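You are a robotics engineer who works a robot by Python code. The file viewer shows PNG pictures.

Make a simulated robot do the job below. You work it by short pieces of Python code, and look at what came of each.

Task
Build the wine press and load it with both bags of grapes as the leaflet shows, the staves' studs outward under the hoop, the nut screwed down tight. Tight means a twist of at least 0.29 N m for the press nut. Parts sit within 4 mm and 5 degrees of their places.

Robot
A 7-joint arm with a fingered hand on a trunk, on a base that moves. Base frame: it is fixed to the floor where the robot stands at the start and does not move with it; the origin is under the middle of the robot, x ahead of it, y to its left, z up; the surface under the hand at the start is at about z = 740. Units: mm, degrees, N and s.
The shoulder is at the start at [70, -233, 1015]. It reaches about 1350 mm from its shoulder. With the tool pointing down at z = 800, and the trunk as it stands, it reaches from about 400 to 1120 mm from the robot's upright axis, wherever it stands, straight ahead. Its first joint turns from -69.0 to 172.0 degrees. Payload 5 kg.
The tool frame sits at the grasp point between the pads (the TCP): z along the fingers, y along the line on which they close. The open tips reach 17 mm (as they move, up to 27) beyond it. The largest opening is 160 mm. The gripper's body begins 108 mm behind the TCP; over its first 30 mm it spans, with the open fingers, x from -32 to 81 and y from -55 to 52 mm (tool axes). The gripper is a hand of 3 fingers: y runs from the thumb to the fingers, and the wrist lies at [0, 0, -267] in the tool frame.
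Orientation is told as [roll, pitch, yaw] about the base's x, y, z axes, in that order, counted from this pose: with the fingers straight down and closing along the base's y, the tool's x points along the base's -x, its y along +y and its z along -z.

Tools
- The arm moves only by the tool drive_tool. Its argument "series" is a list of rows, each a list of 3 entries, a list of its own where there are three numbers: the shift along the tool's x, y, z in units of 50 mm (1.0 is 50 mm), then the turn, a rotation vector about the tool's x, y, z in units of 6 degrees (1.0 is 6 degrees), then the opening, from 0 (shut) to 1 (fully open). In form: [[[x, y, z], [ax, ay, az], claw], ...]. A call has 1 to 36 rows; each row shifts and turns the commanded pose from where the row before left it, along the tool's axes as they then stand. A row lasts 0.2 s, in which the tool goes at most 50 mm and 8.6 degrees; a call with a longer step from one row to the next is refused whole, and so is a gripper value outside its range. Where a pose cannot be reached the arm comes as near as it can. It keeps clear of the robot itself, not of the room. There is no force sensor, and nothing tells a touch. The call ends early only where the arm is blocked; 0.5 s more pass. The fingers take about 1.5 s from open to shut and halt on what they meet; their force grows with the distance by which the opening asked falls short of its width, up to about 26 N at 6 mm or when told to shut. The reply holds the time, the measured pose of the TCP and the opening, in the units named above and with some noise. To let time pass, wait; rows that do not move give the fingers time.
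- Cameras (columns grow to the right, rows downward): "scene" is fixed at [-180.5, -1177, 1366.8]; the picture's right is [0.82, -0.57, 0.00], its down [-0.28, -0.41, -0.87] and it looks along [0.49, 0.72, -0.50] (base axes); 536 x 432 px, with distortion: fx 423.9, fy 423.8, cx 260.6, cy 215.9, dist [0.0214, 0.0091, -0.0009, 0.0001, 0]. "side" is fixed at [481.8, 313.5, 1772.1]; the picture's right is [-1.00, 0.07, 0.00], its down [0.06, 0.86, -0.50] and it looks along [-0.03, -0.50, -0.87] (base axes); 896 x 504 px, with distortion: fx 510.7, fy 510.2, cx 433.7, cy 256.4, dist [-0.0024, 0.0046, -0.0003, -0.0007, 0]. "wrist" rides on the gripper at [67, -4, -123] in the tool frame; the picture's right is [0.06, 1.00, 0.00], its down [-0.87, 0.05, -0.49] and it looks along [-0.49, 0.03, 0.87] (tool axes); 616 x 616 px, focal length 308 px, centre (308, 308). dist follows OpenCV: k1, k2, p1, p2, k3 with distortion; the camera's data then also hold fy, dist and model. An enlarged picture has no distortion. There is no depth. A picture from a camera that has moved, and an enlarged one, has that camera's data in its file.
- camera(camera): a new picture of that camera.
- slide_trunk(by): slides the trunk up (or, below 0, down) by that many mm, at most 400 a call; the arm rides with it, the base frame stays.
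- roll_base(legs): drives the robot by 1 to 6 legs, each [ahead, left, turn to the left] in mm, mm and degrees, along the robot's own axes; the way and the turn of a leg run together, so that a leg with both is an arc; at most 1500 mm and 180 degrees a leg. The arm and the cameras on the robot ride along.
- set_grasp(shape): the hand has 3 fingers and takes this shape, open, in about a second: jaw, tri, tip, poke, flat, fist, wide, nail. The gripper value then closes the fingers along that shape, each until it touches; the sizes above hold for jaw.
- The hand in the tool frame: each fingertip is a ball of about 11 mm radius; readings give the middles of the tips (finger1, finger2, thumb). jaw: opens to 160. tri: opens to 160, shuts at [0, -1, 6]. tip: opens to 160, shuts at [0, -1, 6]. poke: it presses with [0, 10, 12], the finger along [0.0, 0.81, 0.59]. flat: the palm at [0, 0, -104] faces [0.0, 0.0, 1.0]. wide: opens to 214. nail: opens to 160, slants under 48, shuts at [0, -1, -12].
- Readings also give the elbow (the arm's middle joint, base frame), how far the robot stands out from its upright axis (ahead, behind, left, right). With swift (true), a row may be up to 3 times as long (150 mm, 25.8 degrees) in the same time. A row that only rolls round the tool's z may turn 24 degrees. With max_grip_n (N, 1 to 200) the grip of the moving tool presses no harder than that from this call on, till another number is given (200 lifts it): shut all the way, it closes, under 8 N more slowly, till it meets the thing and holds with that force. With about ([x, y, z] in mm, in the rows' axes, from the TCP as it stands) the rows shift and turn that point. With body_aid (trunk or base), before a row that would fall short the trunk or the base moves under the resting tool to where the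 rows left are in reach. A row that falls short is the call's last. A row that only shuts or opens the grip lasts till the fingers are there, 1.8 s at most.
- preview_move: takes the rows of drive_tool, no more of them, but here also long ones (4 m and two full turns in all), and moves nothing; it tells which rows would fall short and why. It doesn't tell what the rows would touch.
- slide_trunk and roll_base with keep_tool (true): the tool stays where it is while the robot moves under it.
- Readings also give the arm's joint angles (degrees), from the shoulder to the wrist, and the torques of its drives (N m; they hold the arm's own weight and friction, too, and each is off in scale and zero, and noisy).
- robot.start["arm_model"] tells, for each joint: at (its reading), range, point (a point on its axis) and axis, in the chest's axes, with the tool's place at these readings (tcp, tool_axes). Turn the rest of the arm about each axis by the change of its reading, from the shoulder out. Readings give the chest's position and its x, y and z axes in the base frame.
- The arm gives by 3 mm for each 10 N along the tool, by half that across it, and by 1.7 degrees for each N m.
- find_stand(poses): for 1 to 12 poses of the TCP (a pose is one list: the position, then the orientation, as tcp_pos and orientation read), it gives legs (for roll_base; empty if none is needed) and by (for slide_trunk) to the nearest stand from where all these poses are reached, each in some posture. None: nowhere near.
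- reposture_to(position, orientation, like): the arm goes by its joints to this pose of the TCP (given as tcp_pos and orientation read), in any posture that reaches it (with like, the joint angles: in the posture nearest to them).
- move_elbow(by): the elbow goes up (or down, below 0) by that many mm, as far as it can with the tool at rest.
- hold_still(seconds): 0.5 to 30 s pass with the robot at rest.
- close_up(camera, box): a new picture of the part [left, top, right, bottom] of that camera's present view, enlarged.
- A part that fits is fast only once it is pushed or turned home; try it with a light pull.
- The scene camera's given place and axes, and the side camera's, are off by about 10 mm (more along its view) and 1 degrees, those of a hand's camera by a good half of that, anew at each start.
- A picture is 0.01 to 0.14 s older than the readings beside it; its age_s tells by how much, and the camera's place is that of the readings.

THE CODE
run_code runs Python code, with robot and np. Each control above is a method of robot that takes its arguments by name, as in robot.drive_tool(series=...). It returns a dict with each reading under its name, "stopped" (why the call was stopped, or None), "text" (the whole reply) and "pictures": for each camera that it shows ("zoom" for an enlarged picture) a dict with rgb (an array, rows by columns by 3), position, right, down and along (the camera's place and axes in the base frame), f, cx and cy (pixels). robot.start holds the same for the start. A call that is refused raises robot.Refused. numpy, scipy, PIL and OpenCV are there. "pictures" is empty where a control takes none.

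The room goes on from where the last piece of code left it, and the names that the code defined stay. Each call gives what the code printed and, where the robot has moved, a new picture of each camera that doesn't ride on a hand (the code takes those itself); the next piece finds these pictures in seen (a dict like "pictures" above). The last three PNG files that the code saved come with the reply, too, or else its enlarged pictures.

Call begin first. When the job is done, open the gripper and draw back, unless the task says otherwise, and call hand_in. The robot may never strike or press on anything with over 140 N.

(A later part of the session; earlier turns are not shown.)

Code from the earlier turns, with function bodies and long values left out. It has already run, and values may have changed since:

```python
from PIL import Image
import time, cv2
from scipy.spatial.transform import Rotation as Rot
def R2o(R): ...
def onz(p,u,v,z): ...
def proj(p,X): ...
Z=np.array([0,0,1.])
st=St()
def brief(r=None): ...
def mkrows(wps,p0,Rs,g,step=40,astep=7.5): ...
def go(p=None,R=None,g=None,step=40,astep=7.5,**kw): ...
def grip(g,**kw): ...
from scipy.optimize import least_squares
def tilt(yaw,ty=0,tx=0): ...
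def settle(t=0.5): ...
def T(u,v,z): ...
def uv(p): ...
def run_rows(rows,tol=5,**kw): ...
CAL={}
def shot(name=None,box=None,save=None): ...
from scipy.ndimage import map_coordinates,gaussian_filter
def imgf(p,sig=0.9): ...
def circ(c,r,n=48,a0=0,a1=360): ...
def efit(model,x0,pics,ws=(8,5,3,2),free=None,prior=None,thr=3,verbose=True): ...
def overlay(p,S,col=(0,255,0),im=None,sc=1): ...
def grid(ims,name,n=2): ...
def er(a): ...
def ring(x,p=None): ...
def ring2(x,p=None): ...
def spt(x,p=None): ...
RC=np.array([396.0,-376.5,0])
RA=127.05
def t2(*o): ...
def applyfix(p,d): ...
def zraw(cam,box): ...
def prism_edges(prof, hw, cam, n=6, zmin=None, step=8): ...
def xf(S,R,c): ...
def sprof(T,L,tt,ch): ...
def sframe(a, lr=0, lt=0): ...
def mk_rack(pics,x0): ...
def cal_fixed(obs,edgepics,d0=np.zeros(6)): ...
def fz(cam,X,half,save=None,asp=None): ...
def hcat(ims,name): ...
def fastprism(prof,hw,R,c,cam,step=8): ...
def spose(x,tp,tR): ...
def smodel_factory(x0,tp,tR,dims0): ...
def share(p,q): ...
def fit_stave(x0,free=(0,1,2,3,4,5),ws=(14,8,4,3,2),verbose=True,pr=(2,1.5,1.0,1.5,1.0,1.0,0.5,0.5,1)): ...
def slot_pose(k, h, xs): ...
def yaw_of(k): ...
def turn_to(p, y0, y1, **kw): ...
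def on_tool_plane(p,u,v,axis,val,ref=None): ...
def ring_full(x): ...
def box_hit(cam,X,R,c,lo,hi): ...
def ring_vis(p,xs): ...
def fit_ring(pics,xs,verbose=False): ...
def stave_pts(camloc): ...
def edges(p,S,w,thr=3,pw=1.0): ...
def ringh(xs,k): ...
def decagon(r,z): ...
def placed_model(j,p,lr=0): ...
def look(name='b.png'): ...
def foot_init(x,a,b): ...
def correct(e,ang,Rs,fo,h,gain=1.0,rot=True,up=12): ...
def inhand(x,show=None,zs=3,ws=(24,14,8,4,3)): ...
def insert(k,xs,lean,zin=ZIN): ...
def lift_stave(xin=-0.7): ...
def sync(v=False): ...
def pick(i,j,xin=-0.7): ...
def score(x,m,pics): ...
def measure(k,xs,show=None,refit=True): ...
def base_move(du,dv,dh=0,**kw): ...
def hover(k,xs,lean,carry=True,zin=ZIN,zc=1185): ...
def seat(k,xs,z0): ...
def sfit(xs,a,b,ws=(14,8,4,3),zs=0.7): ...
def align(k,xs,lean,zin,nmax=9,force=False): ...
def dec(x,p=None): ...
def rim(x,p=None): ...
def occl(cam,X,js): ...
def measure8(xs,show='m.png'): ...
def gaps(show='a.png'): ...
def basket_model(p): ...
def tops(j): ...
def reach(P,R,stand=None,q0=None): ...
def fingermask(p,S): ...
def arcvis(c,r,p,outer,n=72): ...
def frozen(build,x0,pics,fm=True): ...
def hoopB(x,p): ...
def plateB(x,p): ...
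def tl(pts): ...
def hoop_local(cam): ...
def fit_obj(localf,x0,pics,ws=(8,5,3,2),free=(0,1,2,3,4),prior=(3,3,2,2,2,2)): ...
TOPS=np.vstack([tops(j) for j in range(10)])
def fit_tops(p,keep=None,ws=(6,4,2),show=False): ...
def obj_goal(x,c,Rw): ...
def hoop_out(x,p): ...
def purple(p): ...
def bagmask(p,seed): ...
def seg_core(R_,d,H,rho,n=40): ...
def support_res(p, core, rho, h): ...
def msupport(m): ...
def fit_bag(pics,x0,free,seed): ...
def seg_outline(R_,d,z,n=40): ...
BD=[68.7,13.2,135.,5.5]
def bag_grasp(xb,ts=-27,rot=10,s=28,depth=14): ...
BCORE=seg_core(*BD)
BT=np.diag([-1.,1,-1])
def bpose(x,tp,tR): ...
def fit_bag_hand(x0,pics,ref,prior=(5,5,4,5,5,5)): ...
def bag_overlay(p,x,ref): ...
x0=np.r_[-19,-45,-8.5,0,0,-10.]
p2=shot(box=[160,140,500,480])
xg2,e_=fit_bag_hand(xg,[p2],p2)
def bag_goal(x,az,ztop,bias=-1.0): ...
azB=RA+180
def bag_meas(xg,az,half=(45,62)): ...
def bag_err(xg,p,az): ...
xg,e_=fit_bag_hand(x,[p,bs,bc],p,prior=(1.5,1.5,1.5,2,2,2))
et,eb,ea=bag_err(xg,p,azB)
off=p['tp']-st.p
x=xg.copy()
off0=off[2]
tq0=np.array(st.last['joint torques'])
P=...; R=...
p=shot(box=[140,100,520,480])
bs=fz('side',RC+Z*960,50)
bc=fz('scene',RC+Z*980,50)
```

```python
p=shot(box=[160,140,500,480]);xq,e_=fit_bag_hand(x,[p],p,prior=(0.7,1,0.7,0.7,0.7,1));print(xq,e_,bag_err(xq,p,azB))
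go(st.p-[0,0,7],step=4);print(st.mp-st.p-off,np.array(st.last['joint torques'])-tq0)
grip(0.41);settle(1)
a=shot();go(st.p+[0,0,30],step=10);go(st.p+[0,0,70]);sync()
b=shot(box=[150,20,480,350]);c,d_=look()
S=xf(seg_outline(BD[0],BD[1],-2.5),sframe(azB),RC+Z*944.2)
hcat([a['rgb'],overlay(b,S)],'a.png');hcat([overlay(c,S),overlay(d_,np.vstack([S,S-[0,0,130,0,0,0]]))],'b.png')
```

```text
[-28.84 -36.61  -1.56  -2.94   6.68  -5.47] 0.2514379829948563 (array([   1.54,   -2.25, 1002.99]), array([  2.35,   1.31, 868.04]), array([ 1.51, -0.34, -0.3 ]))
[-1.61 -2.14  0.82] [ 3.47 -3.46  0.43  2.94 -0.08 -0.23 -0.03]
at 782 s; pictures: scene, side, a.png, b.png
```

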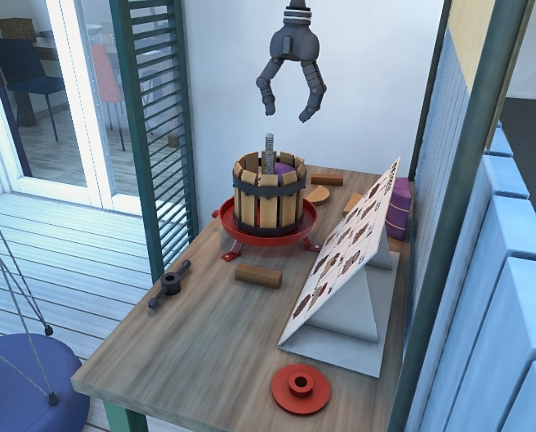

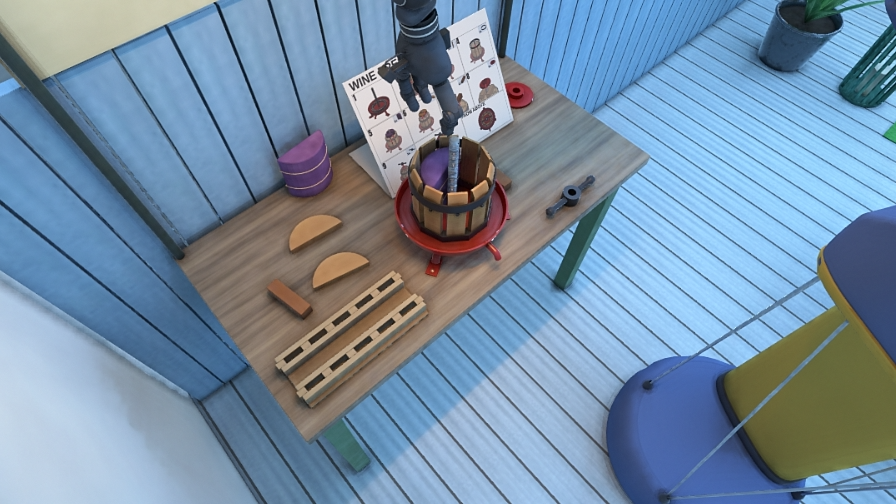

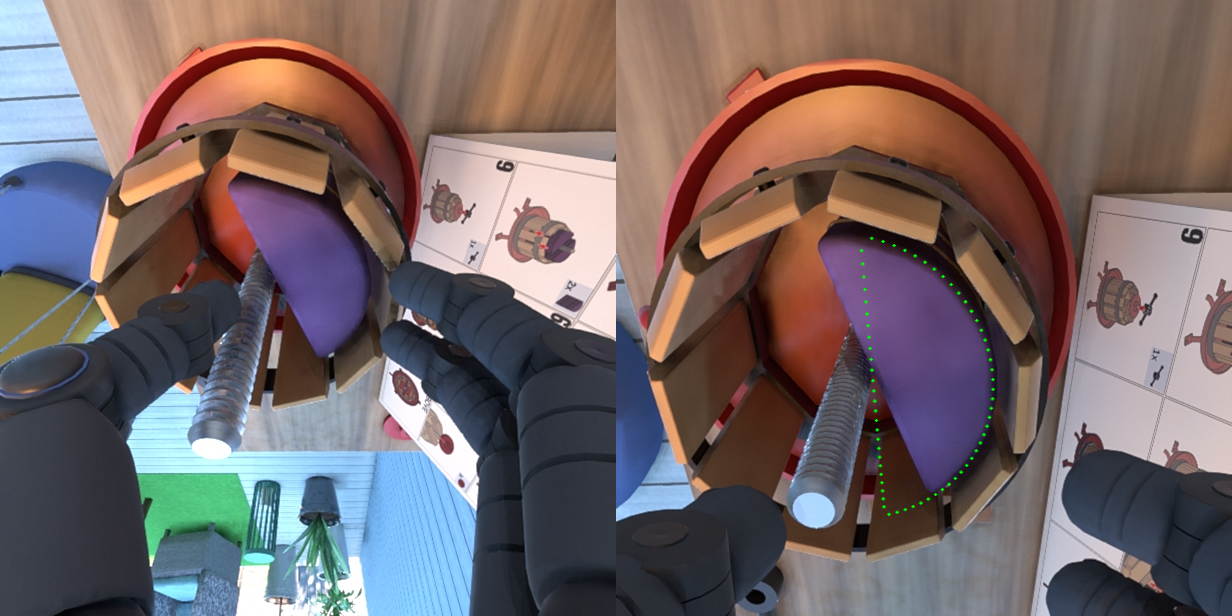

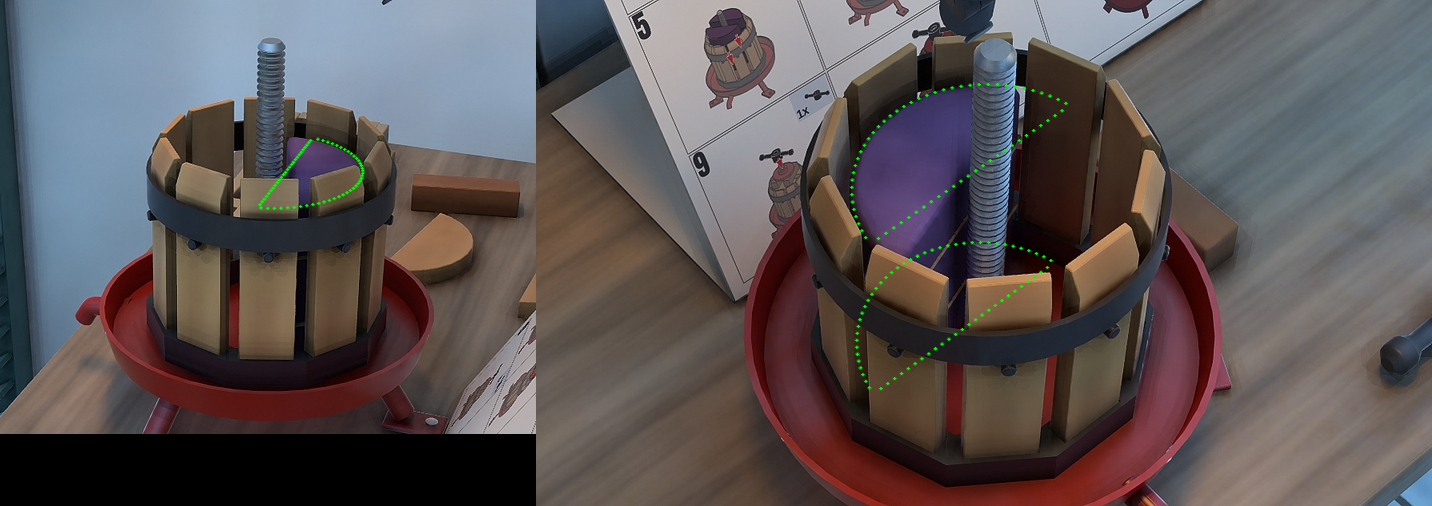

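```python
st.g=1.0;go([st.p[0],st.p[1],1110],tilt(200));turn_to(T(150,539,1130),200,37);st.yaw=37;sync()
t1=shot('t1',[190,10,450,270])
go(T(88,600,1130),tilt(-53));st.yaw=-53;settle();t2_=shot('t2',[190,10,450,270])
def fit_bag_world(pics,x0,core=None,prior=(3,3,3,2,2,20)):
    # x: dx,dy,ztop, tilt about t, tilt about n, az
    pose=lambda x:(sframe(x[5],x[3],x[4]),RC+np.r_[x[:3]])
    R,c=pose(np.array(x0,float));hs=[msupport(bagmask(p,c+R@[0,40,0])) for p in pics]
    def res(x):
        R,c=pose(x);return np.r_[np.concatenate([support_res(p,BCORE@R.T+c,BD[3],h) for p,h in zip(pics,hs)]),(x-x0)/np.array(prior)*0.4]
    s=least_squares(res,np.array(x0,float),loss='cauchy',f_scale=0.5);print('bag',s.x,np.median(np.abs(s.fun)).round(2));return s.x,pose(s.x)
xw,(R,c)=fit_bag_world([t1,t2_],[0,0,944,0,0,azB+18]);print(azB)
S=xf(seg_outline(BD[0],BD[1],-2.5),R,c)
hcat([overlay(p,S,(255,255,0),overlay(p,TOPS)) for p in (t1,t2_)],'a.png')
def stave_leans(pics):
    out=[]
    for j in range(10):
        S=tops(j);Rs=sframe(RA+36*j);m=lambda x,p:S+np.r_[Rs@[x[0],x[1],0],0,0,0]
        out.append(efit(m,[0,0],pics,ws=(8,5,2),verbose=False,prior=[3,3]))
    print(np.array(out).T)
stave_leans([t1,t2_]);stave_leans([CAL['basket']])
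```

```text
bag [  0.19  -1.72 939.64   2.61  -0.85 326.83] 0.47
307.05
[[-0.19 -0.1  -0.72 -0.38 -0.83 -1.05 -0.38 -0.66 -0.64 -0.33]
 [-1.67  1.91  1.7  -1.94 -1.16  1.21  2.32  1.69  0.32 -0.97]]
[[ 0.37  0.75  0.35  0.24 -0.16 -0.73 -0.8  -0.93 -0.61  0.03]
 [ 0.05 -0.6  -0.76 -1.02 -1.08 -0.99 -0.49 -0.07  0.47  0.24]]
at 791 s; pictures: scene, side, a.png
```

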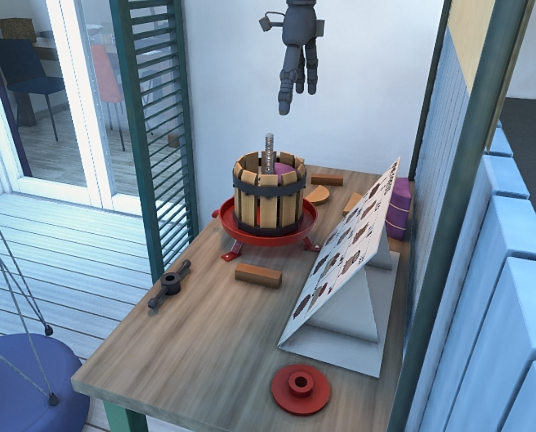

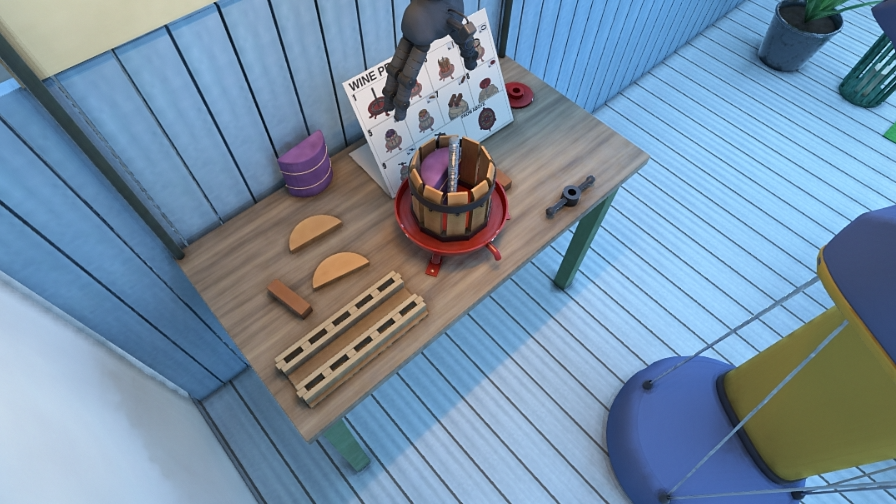

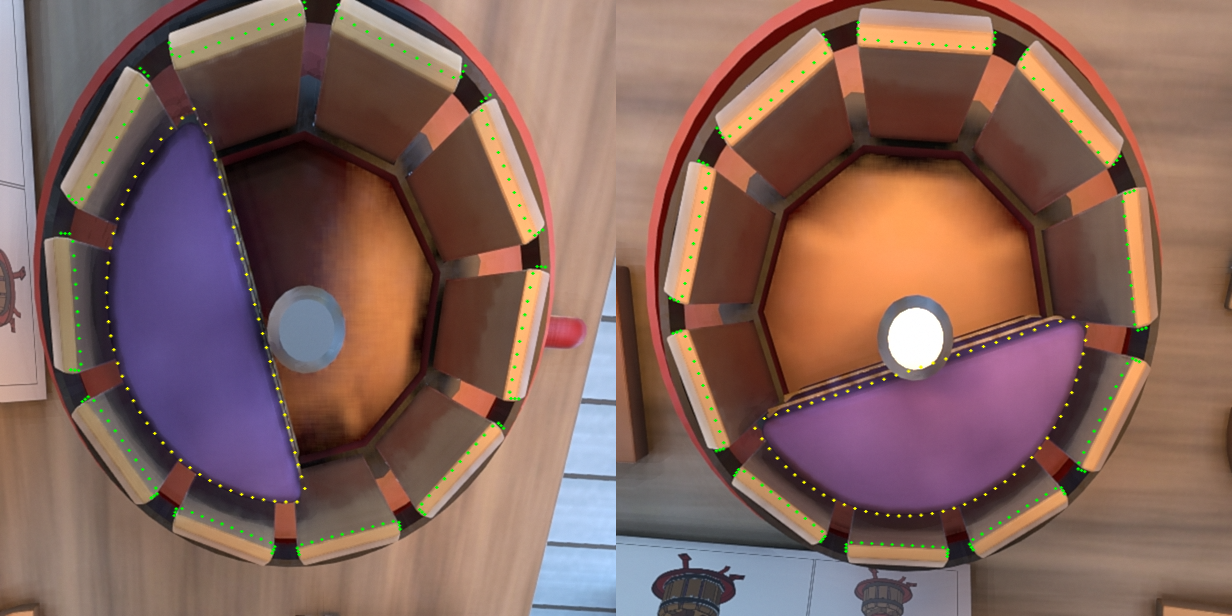

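```python
def thumb_pose(az,t=-45,n=0.3,z=928):
    R=tilt(az+90);tip=RC+sframe(az)@[t,n,0]+Z*z;return tip-R@[0,-92,5],R
P,R=thumb_pose(336,z=1075);turn_to(P,st.yaw,66);st.yaw=66;sync()
go(*thumb_pose(336,z=985));settle();a=shot()
go(*thumb_pose(336,z=928),step=10);settle();b=shot();print(st.mp-st.p,st.last['fingertips'])
def arc(a0,a1,f,da=2.0):
    n=int(np.ceil(abs(a1-a0)/da));wps=[f(a0+(a1-a0)*(i+1)/n) for i in range(n)]
    rows,_,_=mkrows(wps,st.p,st.R,st.g,40,8);return run_rows(rows)
arc(336,316,thumb_pose);settle();c_=shot();print(st.mp-st.p,st.last['fingertips'])
xw,(R,c)=fit_bag_world([shot(box=[20,100,400,480])],[0,0,943,0,0,317],prior=(2,2,1,1,1,20))
hcat([a['rgb'],b['rgb'],overlay(c_,xf(seg_outline(BD[0],BD[1],-2.5),R,c))],'a.png');look()
```

```text
[ 0.97  0.49 -1.1 ] [[14.5, 91.2, 6.2], [-15.1, 91.2, 5.7], [0.1, -91.8, 4.1]]
[-0.2  -0.17 -1.6 ] [[14.5, 91.2, 6.2], [-15.1, 91.2, 5.7], [0.3, -92.2, 5.8]]
bag [ 71.57 -36.17 791.2   -4.05  14.71 251.82] 1.64
at 803 s; pictures: scene, side, a.png, b.png
```

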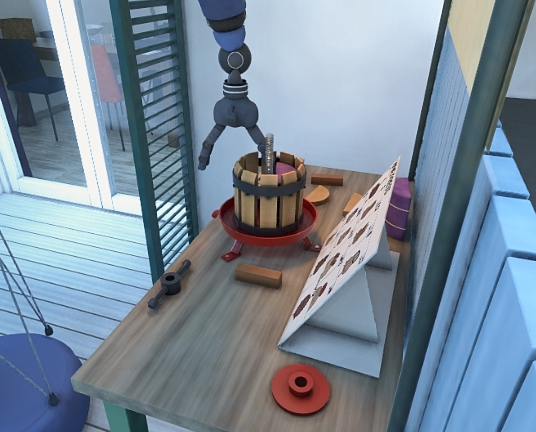

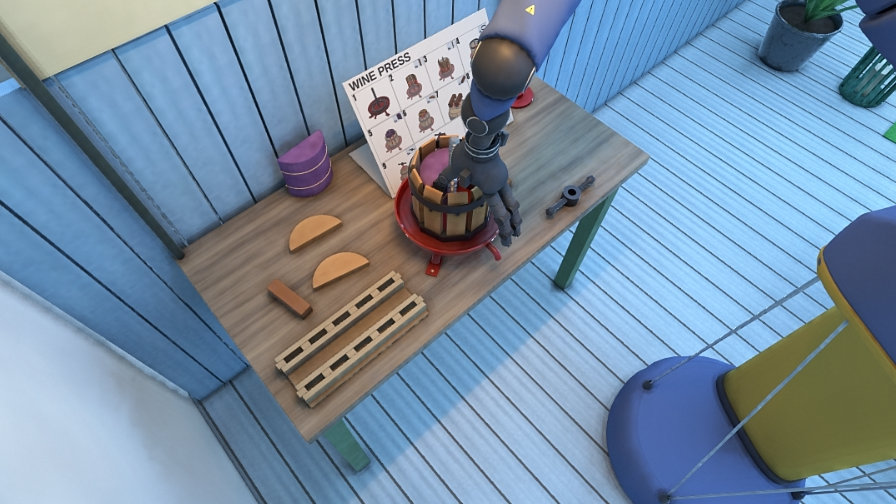

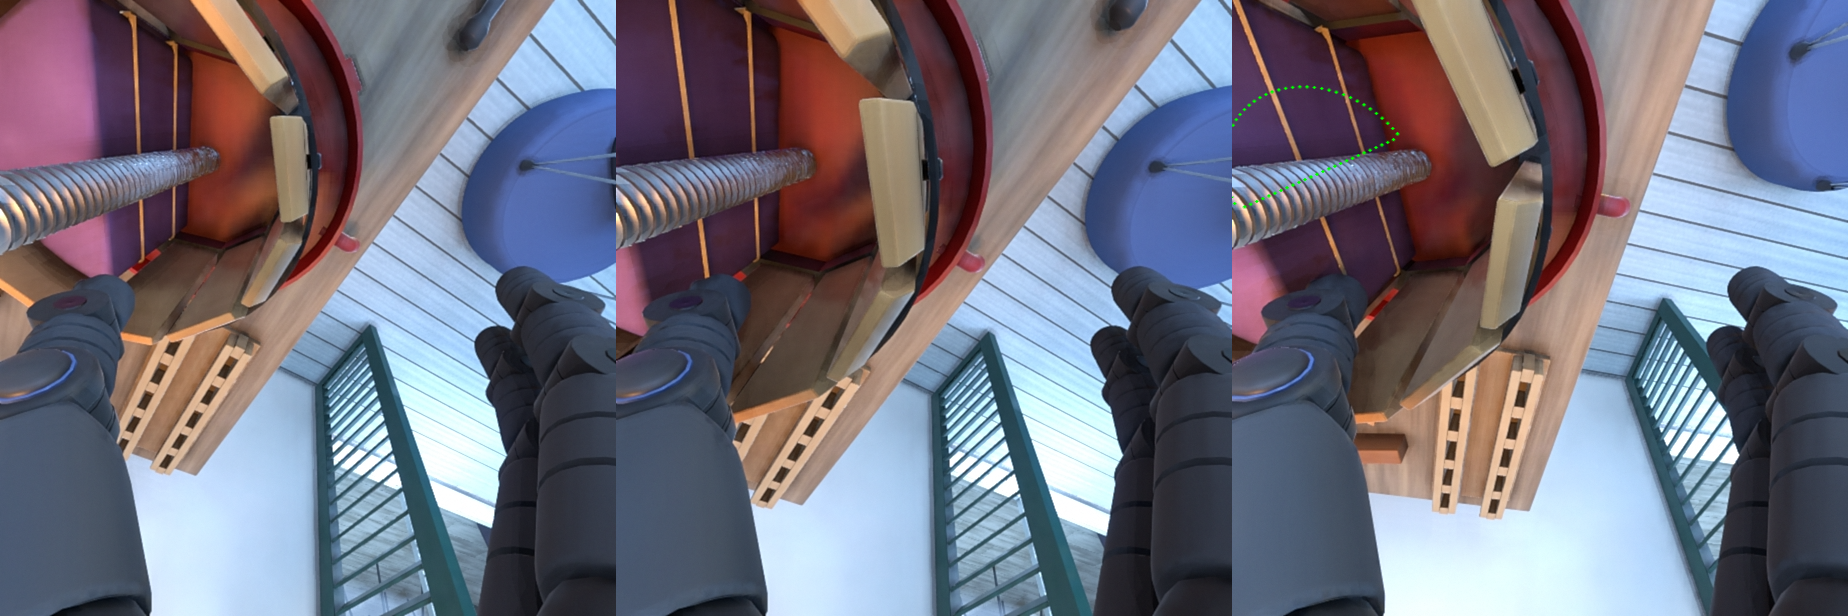

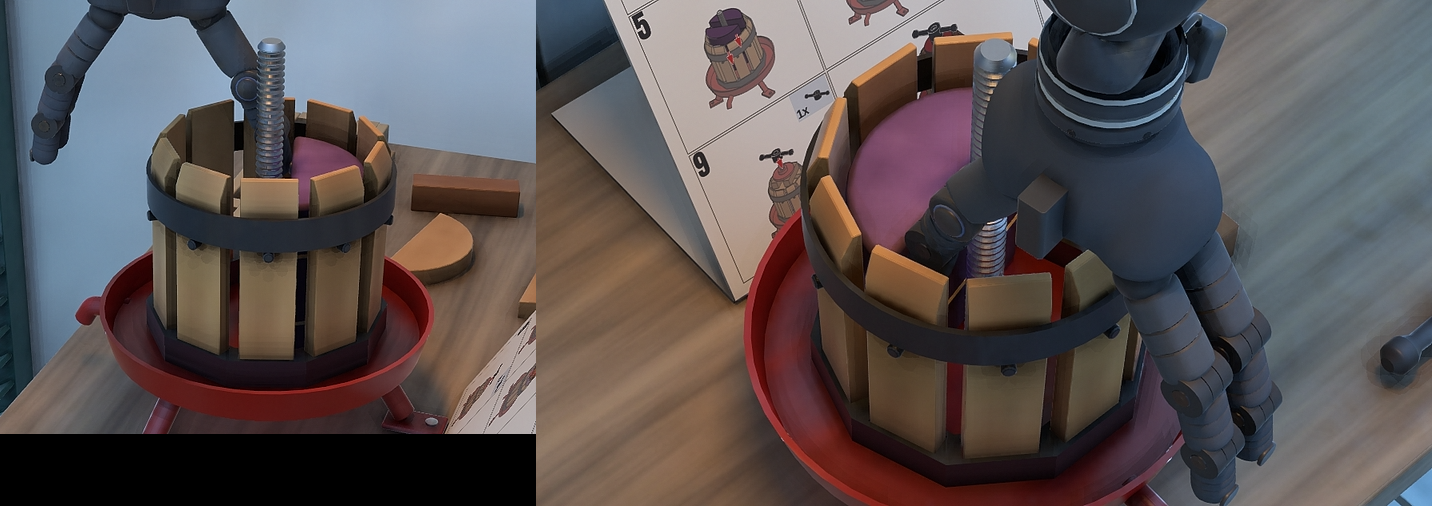

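```python
def azline(p,a,b_,z):
    A=onz(p,*a,z);B=onz(p,*b_,z);d=B-A;az=np.degrees(np.arctan2(d[1],d[0]))-90;az%=360
    print('az',round(az,1),'n',round(((A+B)/2-RC)@er(az),1));return az
azline(b,(131,12),(144,260),848);azline(c_,(93,31),(165,273),848);azline(c_,(13,0),(103,275),905)
def string_az(p,z=848):
    I=p['rgb'].astype(float);m=(I[...,0]>150)&(I[...,1]>0.6*I[...,0])&(I[...,2]<0.75*I[...,0])&(I[...,1]<0.85*I[...,0])
    m&=cv2.dilate(purple(p),np.ones((5,5)))>0
    yx=np.argwhere(m);P=np.array([onz(p,x,y,z) for y,x in yx]);L=(P-RC-Z*z)@sframe(315)
    ok=(np.abs(L[:,0])<55)&(np.abs(L[:,1]-12)<18)&(np.abs(L[:,0])>14);L=L[ok]
    s=least_squares(lambda c:L[:,1]-c[0]-c[1]*L[:,0],[12,0],loss='cauchy',f_scale=1).x
    az=315+np.degrees(np.arctan(s[1]));print('string az',round(az,1),'n',round(s[0],1),len(L));return az
string_az(b);string_az(c_)
arc(316,308,thumb_pose);settle();c2=shot();string_az(c2);print(st.mp-st.p,st.last['fingertips'],st.last['joint torques'])
Image.fromarray(c2['rgb']).save('a.png');look()
```

```text
az 327.6 n 14.1
az 322.2 n 15.9
az 318.1 n 14.6
string az 315.0 n 12.0 0
string az 323.5 n 14.7 54
string az 322.0 n 18.3 15
[-0.4   0.63 -0.6 ] [[14.5, 91.2, 6.2], [-15.1, 91.2, 5.7], [-0.2, -90.7, 5.5]] [38.26, 18.37, 10.08, -8.64, -0.19, -1.1, 0.55]
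at 805 s; pictures: scene, side, a.png, b.png
```

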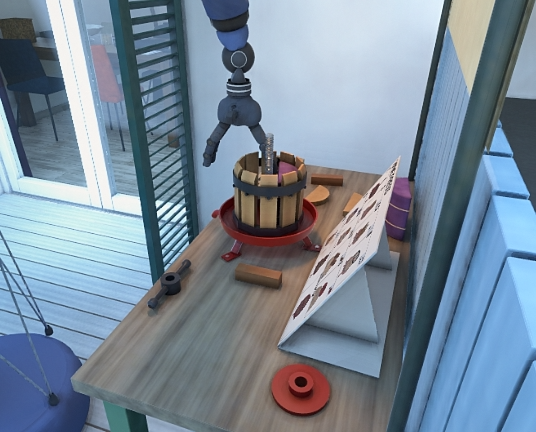

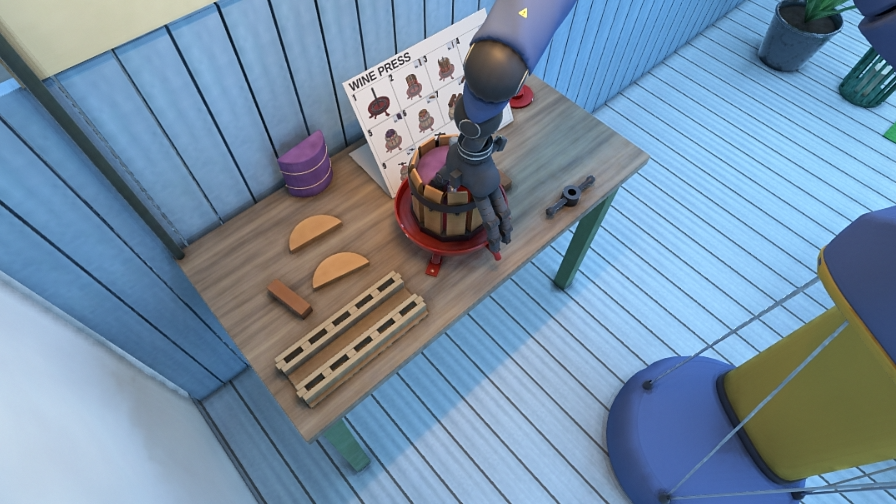

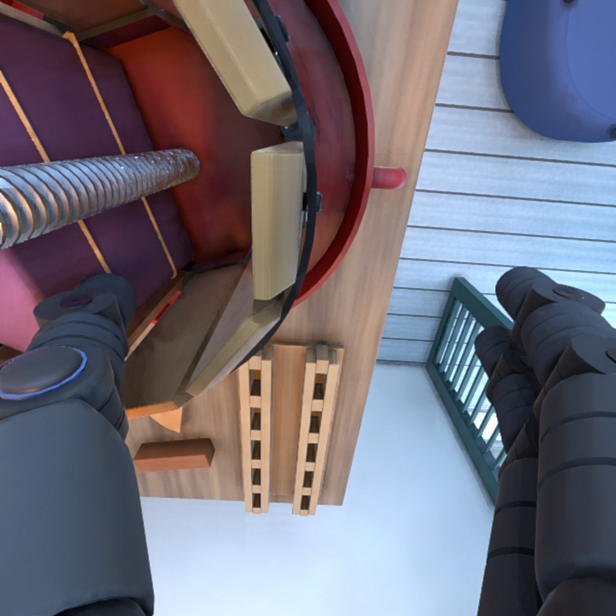

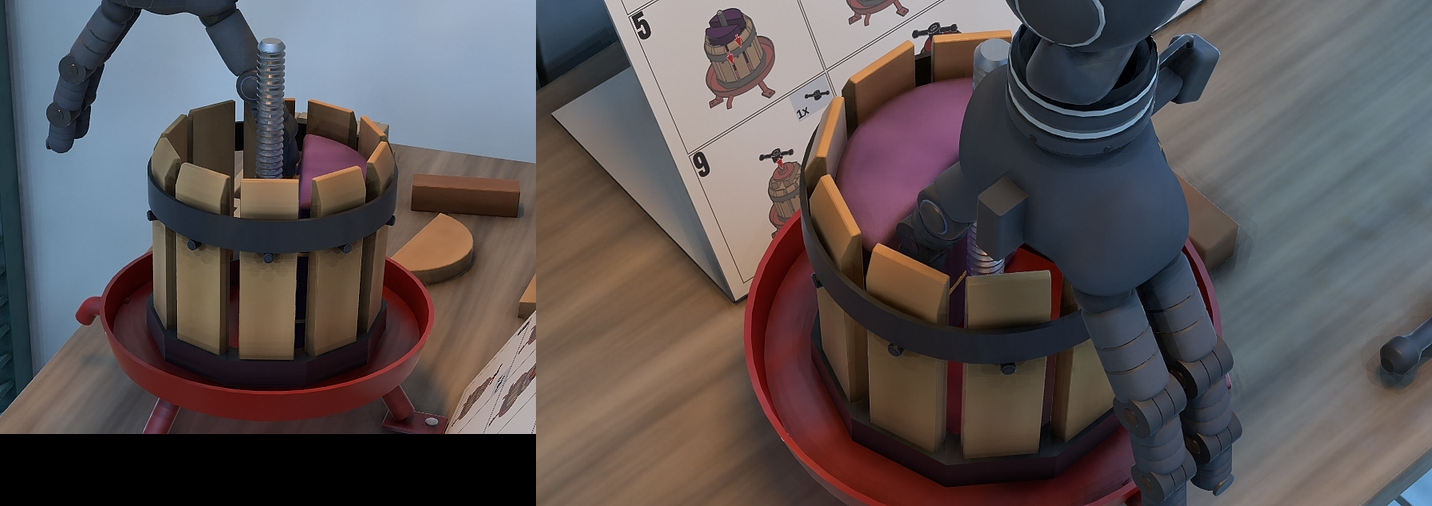

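```python
azline(c2,(68,36),(174,274),848)
arc(308,328,thumb_pose);settle();c3=shot()
Image.fromarray(cv2.resize(c3['rgb'][:340,:340],None,fx=2,fy=2,interpolation=cv2.INTER_CUBIC)).save('a.png');look()
def string_az(p,z=848,azg=318,v=True):
    # brightest line on the flat face at the string's height
    I=imgf(p);Y=I[...,0]+I[...,1]-I[...,2];best=(0,0,0);ts=np.r_[np.arange(-58,-15,2.),np.arange(16,58,2.)]
    for az in np.arange(azg-22,azg+22,0.5):
        Rb=sframe(az)
        for n in np.arange(6,24,0.5):
            q=proj(p,RC+Z*z+np.c_[ts,ts*0+n,ts*0]@Rb.T);s=map_coordinates(Y,[q[:,1],q[:,0]],order=1).mean()
            if s>best[0]: best=(s,az,n)
    if v: print('string: az %.1f n %.1f (%.0f)'%(best[1],best[2],best[0]))
    return best[1],best[2]
for p in (b,c_,c2,c3): string_az(p)
```

```text
az 322.6 n 20.1
string: az 326.5 n 14.5 (199)
string: az 322.5 n 15.0 (175)
string: az 322.5 n 18.5 (166)
string: az 320.5 n 14.5 (190)
at 808 s; pictures: scene, side, a.png, b.png
```

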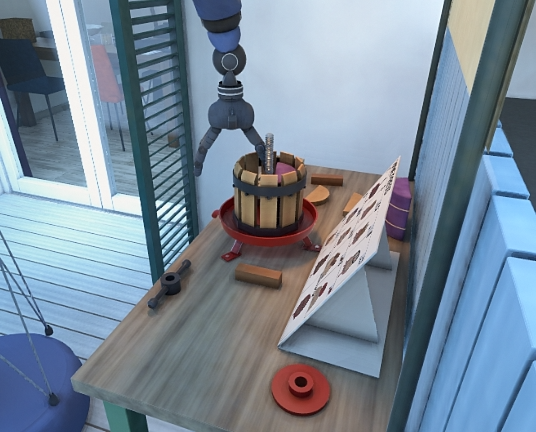

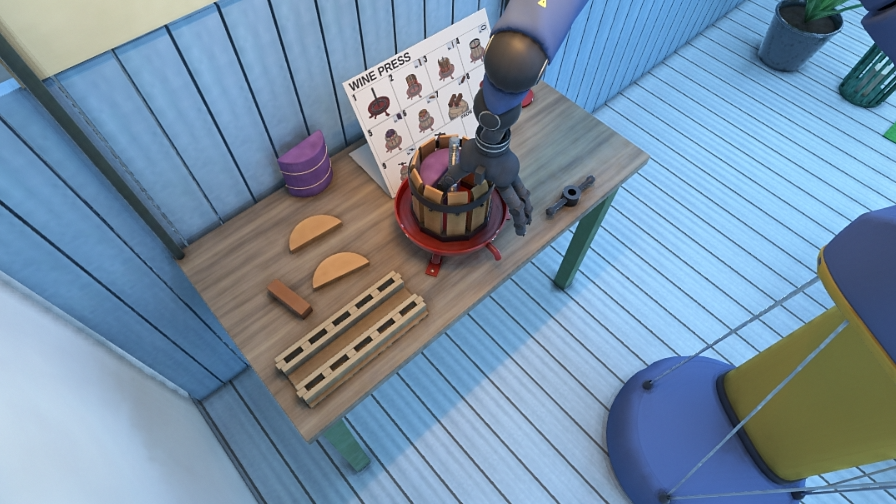

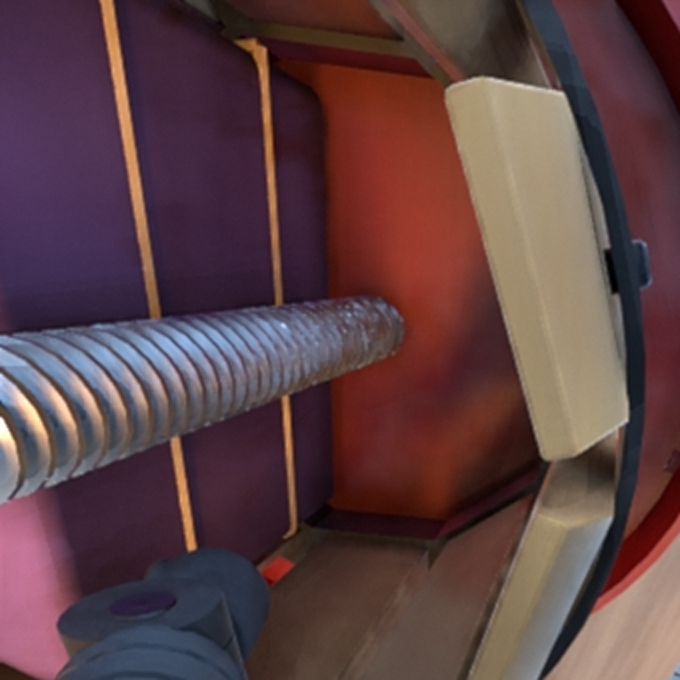

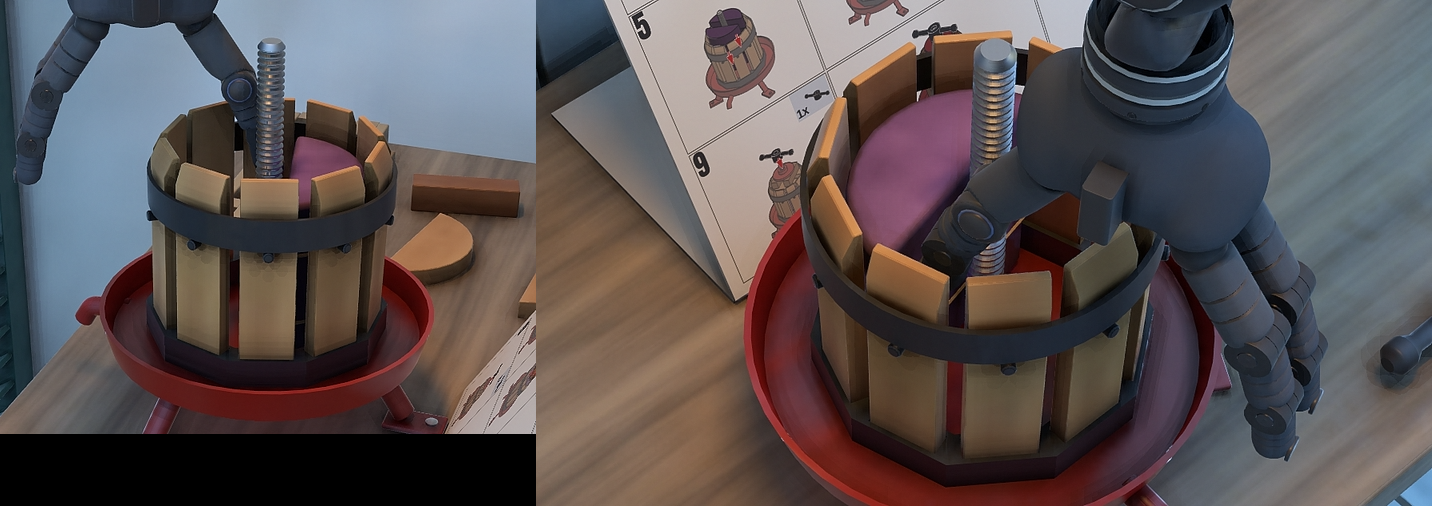

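```python
az=320.5
f=lambda a:thumb_pose(a,t=-50,z=922)
go(*f(az+7),step=5)
for i in range(4):
    arc(az+7,az-9,f);settle();tq=st.last['joint torques'][4:];p=shot();a1=string_az(p,v=False)
    arc(az-9,az+5,f,da=3);settle();p=shot();az2,n=string_az(p,v=False);print(a1,'->',az2,n,tq,st.last['joint torques'][4:])
    go(*f(az2+7));d_az=az-az2;az=az2
    if az<309 or d_az<0.4: break
Image.fromarray(p['rgb']).save('a.png');look()
```

```text
(np.float64(320.0), np.float64(15.0)) -> 318.5 14.5 [-0.04, -0.74, 0.52] [0.23, -0.09, 0.58]
(np.float64(318.5), np.float64(16.5)) -> 317.0 13.0 [-0.07, -0.8, 0.47] [0.17, -0.06, 0.51]
(np.float64(316.0), np.float64(15.5)) -> 315.5 15.0 [0.0, -0.62, 0.55] [0.12, -0.05, 0.59]
(np.float64(315.5), np.float64(15.5)) -> 314.5 15.0 [-0.28, -0.81, 0.61] [0.23, -0.03, 0.62]
at 829 s; pictures: scene, side, a.png, b.png
```

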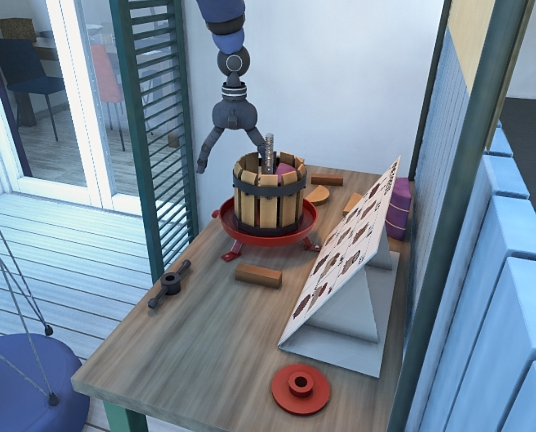

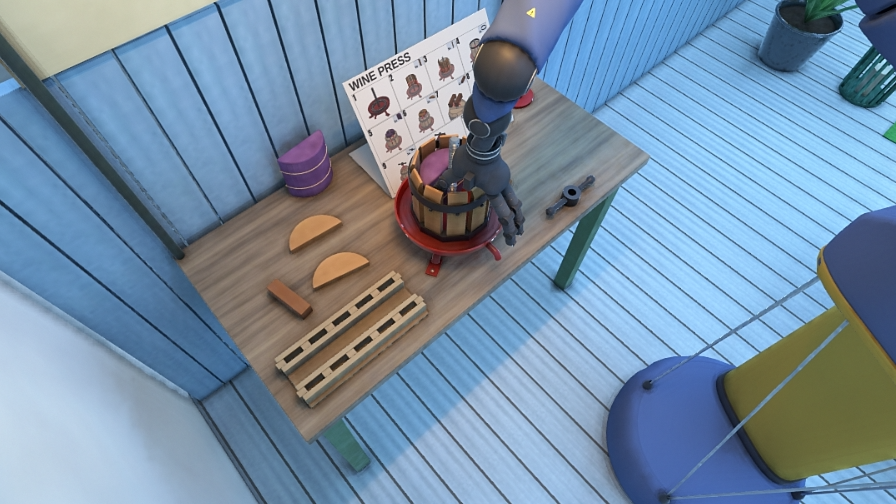

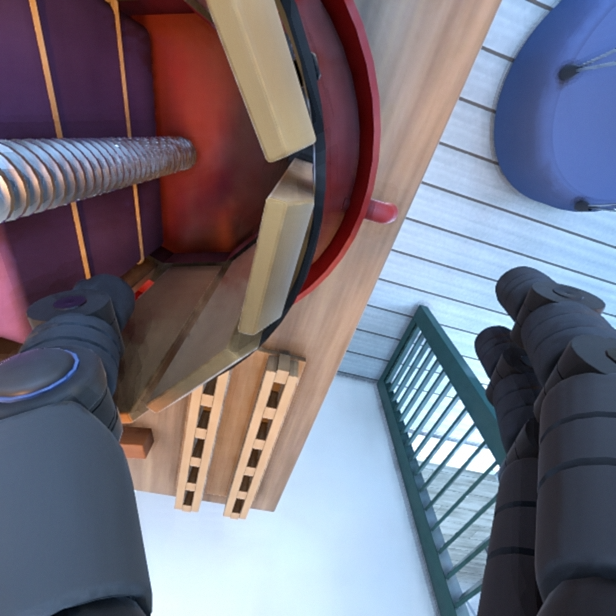

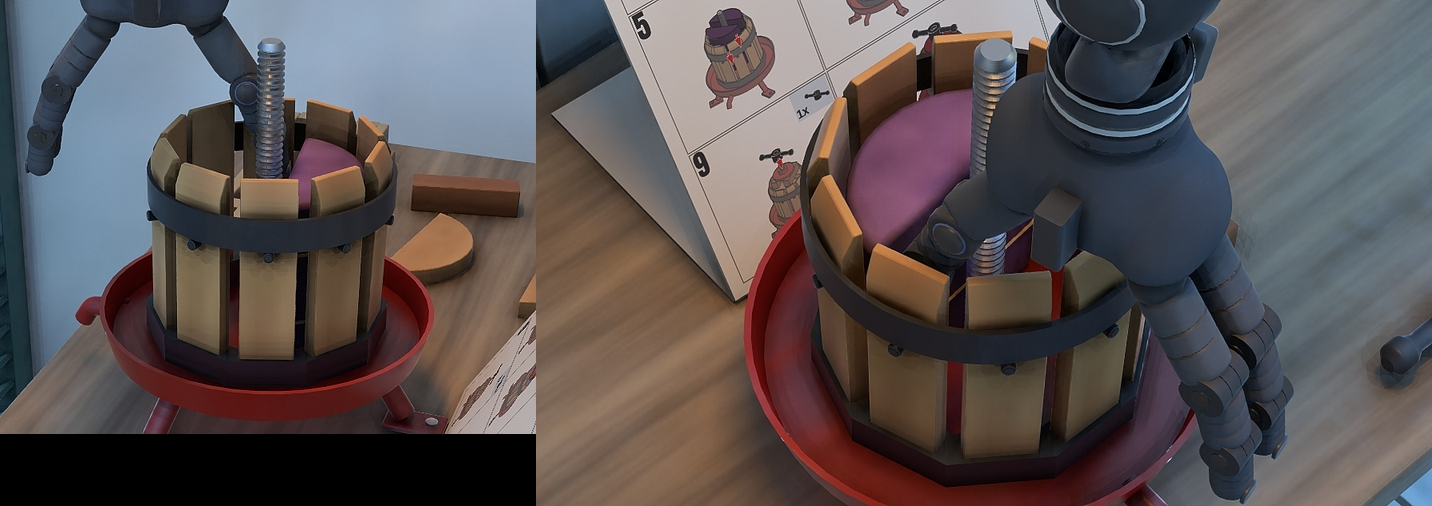

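```python
for i in range(9):
    arc(az+7,az-9,f);settle();tq=st.last['joint torques'][4:]
    arc(az-9,az+5,f,da=3);settle();p=shot();az2,n=string_az(p,azg=312,v=False);print(az2,n,tq)
    go(*f(az2+7));d_az=az-az2;az=az2
    if az<307.8: break
go(st.p+[0,0,60],step=15);go([st.p[0],st.p[1],1100]);st.yaw=R2o(st.R)[2]
def topviews():
    turn_to(T(150,539,1130),st.yaw,37);st.yaw=37;sync();t1=shot('t1',[170,0,470,300])
    go(T(88,600,1130),tilt(-53));st.yaw=-53;settle();t2_=shot('t2',[170,0,470,300]);return t1,t2_
t1,t2_=topviews()
xw,(R,c)=fit_bag_world([t1,t2_],[0,0,944,0,0,azB],prior=(3,3,1,0.5,0.5,20))
S=xf(seg_outline(BD[0],BD[1],-2.5),R,c)
def hoop_pos(pics):
    m=lambda x,p:circ([RC[0]+x[0],RC[1]+x[1],944.8],93.0,120)
    x=efit(m,[0,0],pics,ws=(8,5,3,2),verbose=False);print('hoop off (U,V)',uv(np.r_[x,0])[:2]);return m(x,None)
Hs=hoop_pos([t1,t2_])
hcat([overlay(p,np.vstack([S,Hs]),(255,255,0),overlay(p,TOPS)) for p in (t1,t2_)],'a.png');stave_leans([t1,t2_])
```

```text
313.5 14.5 [-0.27, -1.02, 0.6]
312.5 14.5 [-0.02, -0.81, 0.42]
312.0 14.5 [-0.23, -0.81, 0.55]
311.0 14.5 [0.1, -0.73, 0.46]
DEVIATION [4.93 1.73 0.1 ]
t: 853.3
tcp_pos: [369.7, -275.1, 927.1]
orientation: [0.1, -0.3, 46.0]
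opening: 158.7
shape: jaw
fingertips: [[14.5, 91.2, 6.2], [-15.1, 91.2, 5.7], [0.3, -91.9, 4.8]]
joint angles: [-47.0, 129.9, 19.4, 112.8, -48.6, 11.4, 15.6]
joint torques: [37.14, 19.91, 11.5, -6.19, 0.28, 0.09, 0.58]
elbow: [109.3, -498.3, 1558.0]
joints allow a turn about the tool's z of: [160.0, -190.0]
trunk travel left (down, up): [-722.0, 218.0]
robot x, y, heading: [-374.7, 75.7, 11.4]
stands out: [732.0, 280.0, 280.0, 766.0]
chest position: [-366.8, 70.4, 1330.3]
chest axes: [[0.9812, 0.1927, -0.0036], [-0.1927, 0.9812, 0.0052], [0.0046, -0.0044, 1.0]]
Traceback (most recent call last):
  File "code93", line 4, in <module>
    arc(az-9,az+5,f,da=3);settle();p=shot();az2,n=string_az(p,azg=312,v=False);print(az2,n,tq)
    ~~~^^^^^^^^^^^^^^^^^^
  File "code89", line 9, in arc
    rows,_,_=mkrows(wps,st.p,st.R,st.g,40,8);return run_rows(rows)
                                                    ~~~~~~~~^^^^^^
  File "code19", line 13, in run_rows
    print('DEVIATION',st.mp-st.p); print(r['text']); raise RuntimeError('deviation')
                                                     ^^^^^^^^^^^^^^^^^^^^^^^^^^^^^^^
RuntimeError: deviation
at 853 s; pictures: scene, side
```

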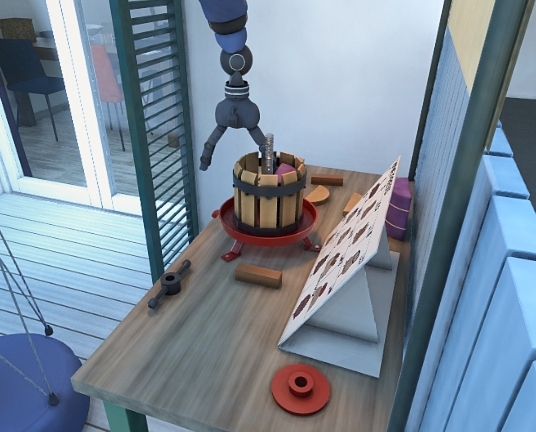

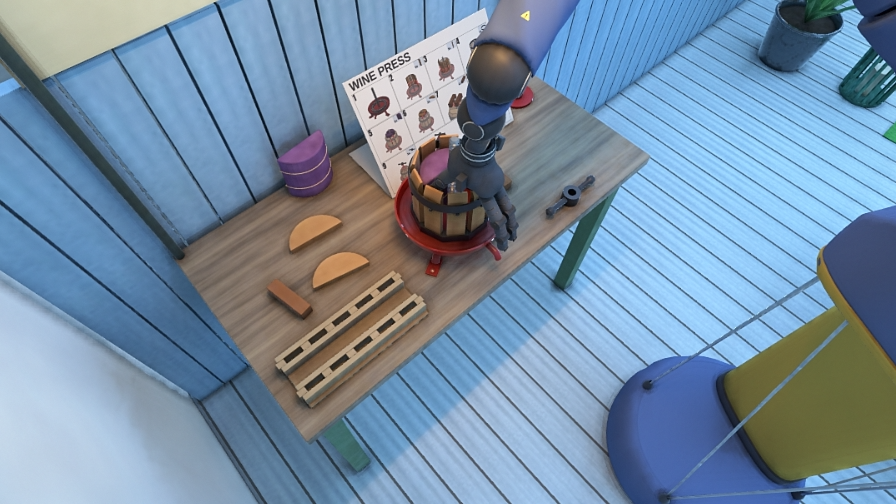

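```python
sync()
print(st.p, st.yaw, st.g)
import inspect
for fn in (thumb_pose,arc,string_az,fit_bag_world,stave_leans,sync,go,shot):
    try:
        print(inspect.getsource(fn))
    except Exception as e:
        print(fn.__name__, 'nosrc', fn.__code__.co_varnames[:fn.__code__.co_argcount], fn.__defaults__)
p=shot('w',None,True)
```

```text
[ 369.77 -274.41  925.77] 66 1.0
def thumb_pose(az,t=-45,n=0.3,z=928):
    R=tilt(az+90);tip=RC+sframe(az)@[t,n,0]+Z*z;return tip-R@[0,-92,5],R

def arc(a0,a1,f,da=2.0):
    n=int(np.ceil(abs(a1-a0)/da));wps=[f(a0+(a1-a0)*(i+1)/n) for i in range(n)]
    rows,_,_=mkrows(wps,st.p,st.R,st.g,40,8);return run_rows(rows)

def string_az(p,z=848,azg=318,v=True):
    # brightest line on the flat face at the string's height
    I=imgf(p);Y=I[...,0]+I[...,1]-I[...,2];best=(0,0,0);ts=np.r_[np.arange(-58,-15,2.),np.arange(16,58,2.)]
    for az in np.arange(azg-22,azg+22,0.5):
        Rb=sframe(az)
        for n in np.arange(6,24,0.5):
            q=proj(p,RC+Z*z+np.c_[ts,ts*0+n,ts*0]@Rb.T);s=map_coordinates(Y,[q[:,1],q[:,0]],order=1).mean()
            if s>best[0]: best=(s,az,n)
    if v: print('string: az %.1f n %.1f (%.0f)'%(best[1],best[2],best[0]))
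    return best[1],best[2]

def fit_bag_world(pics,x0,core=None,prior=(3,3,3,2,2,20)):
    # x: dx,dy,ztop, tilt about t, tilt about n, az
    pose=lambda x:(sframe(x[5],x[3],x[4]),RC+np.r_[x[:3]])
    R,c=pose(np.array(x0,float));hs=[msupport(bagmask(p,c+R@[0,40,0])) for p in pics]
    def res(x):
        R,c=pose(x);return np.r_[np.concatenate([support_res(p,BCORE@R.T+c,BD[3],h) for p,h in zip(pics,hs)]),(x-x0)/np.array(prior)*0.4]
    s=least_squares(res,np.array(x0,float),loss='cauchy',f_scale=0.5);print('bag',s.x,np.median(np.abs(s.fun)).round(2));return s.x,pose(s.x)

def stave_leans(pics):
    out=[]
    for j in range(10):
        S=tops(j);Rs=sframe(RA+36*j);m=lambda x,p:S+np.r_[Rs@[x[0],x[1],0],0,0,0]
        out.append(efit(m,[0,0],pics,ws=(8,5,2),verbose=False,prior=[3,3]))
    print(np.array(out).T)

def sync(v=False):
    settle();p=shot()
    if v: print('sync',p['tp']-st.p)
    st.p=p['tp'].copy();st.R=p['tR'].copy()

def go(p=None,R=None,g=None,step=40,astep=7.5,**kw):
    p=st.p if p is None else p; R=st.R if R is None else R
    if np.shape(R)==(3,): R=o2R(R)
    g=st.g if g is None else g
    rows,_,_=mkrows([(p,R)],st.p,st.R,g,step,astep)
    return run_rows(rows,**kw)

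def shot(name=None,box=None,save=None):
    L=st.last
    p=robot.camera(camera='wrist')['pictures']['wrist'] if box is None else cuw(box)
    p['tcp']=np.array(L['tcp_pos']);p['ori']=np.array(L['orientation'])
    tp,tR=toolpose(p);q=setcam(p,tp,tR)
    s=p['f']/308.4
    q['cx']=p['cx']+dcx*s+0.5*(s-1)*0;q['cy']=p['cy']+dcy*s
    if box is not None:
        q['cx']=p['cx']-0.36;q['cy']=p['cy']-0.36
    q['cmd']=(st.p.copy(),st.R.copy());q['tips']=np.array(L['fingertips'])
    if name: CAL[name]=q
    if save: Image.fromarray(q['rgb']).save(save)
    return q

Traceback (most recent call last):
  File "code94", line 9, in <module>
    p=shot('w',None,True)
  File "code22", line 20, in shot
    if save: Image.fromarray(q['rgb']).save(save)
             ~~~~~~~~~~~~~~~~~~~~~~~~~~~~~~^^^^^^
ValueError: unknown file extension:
at 854 s; pictures: scene, side
```

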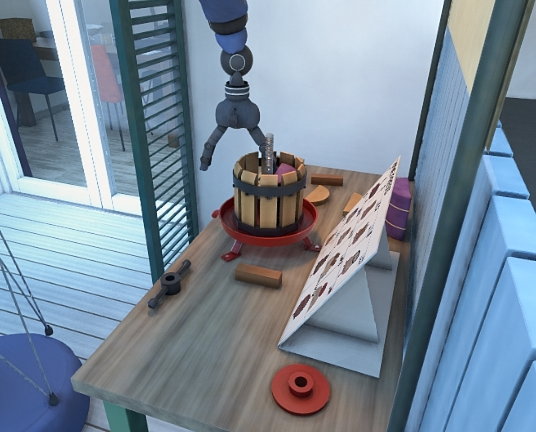

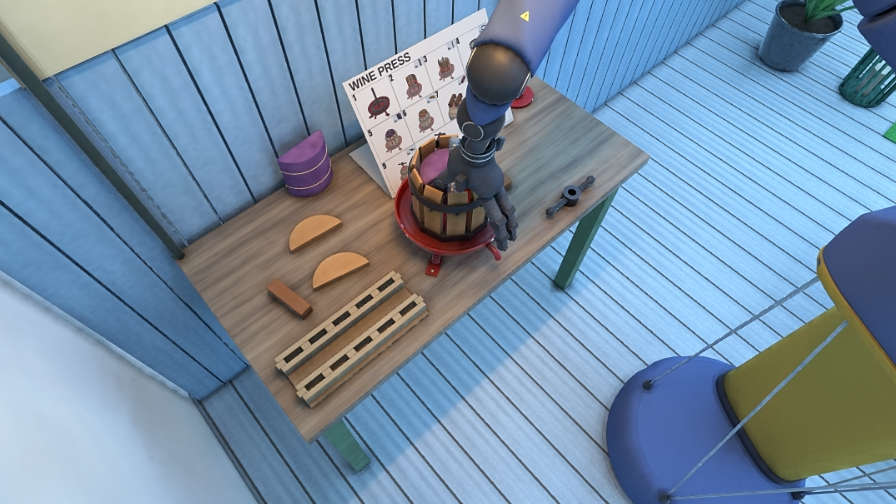

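```python
p=shot('w',None,'w.png')
string_az(p,azg=312)
tip=np.array(st.last['fingertips']); print(tip)
print((tip[2]-RC)@sframe(311), (st.p+st.R@[0,-92,5]-RC)@sframe(311), np.degrees(np.arctan2(st.R[1,1],st.R[0,1]))-90)
```

```text
string: az 310.0 n 14.0 (166)
[[ 14.5  91.2   6.2]
 [-15.1  91.2   5.7]
 [  0.3 -91.9   4.8]]
[ 111.92 -474.39    4.8 ] [-54.91  -2.59 920.59] 45.80271924587373
at 854 s; pictures: w.png
```

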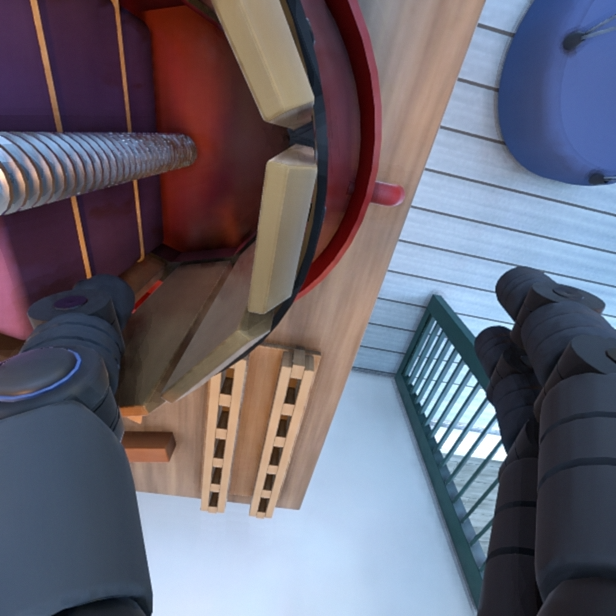

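```python
f=lambda a:thumb_pose(a,t=-47,z=922)
az=310.0
for k in range(3):
    go(*f(az+7)); arc(az+7,az-9,f); arc(az-9,az+5,f,da=3); settle()
    sync(True)
    az,n=string_az(shot(),azg=310)
    if az<=307.6: break
p=shot('w',None,'w.png')
```

```text
sync [0.36 0.3  0.95]
string: az 309.5 n 14.5 (176)
sync [ 0.47 -0.57  0.3 ]
string: az 308.5 n 14.5 (187)
sync [-0.03  1.71 -0.32]
string: az 307.0 n 14.0 (195)
at 870 s; pictures: scene, side, w.png
```

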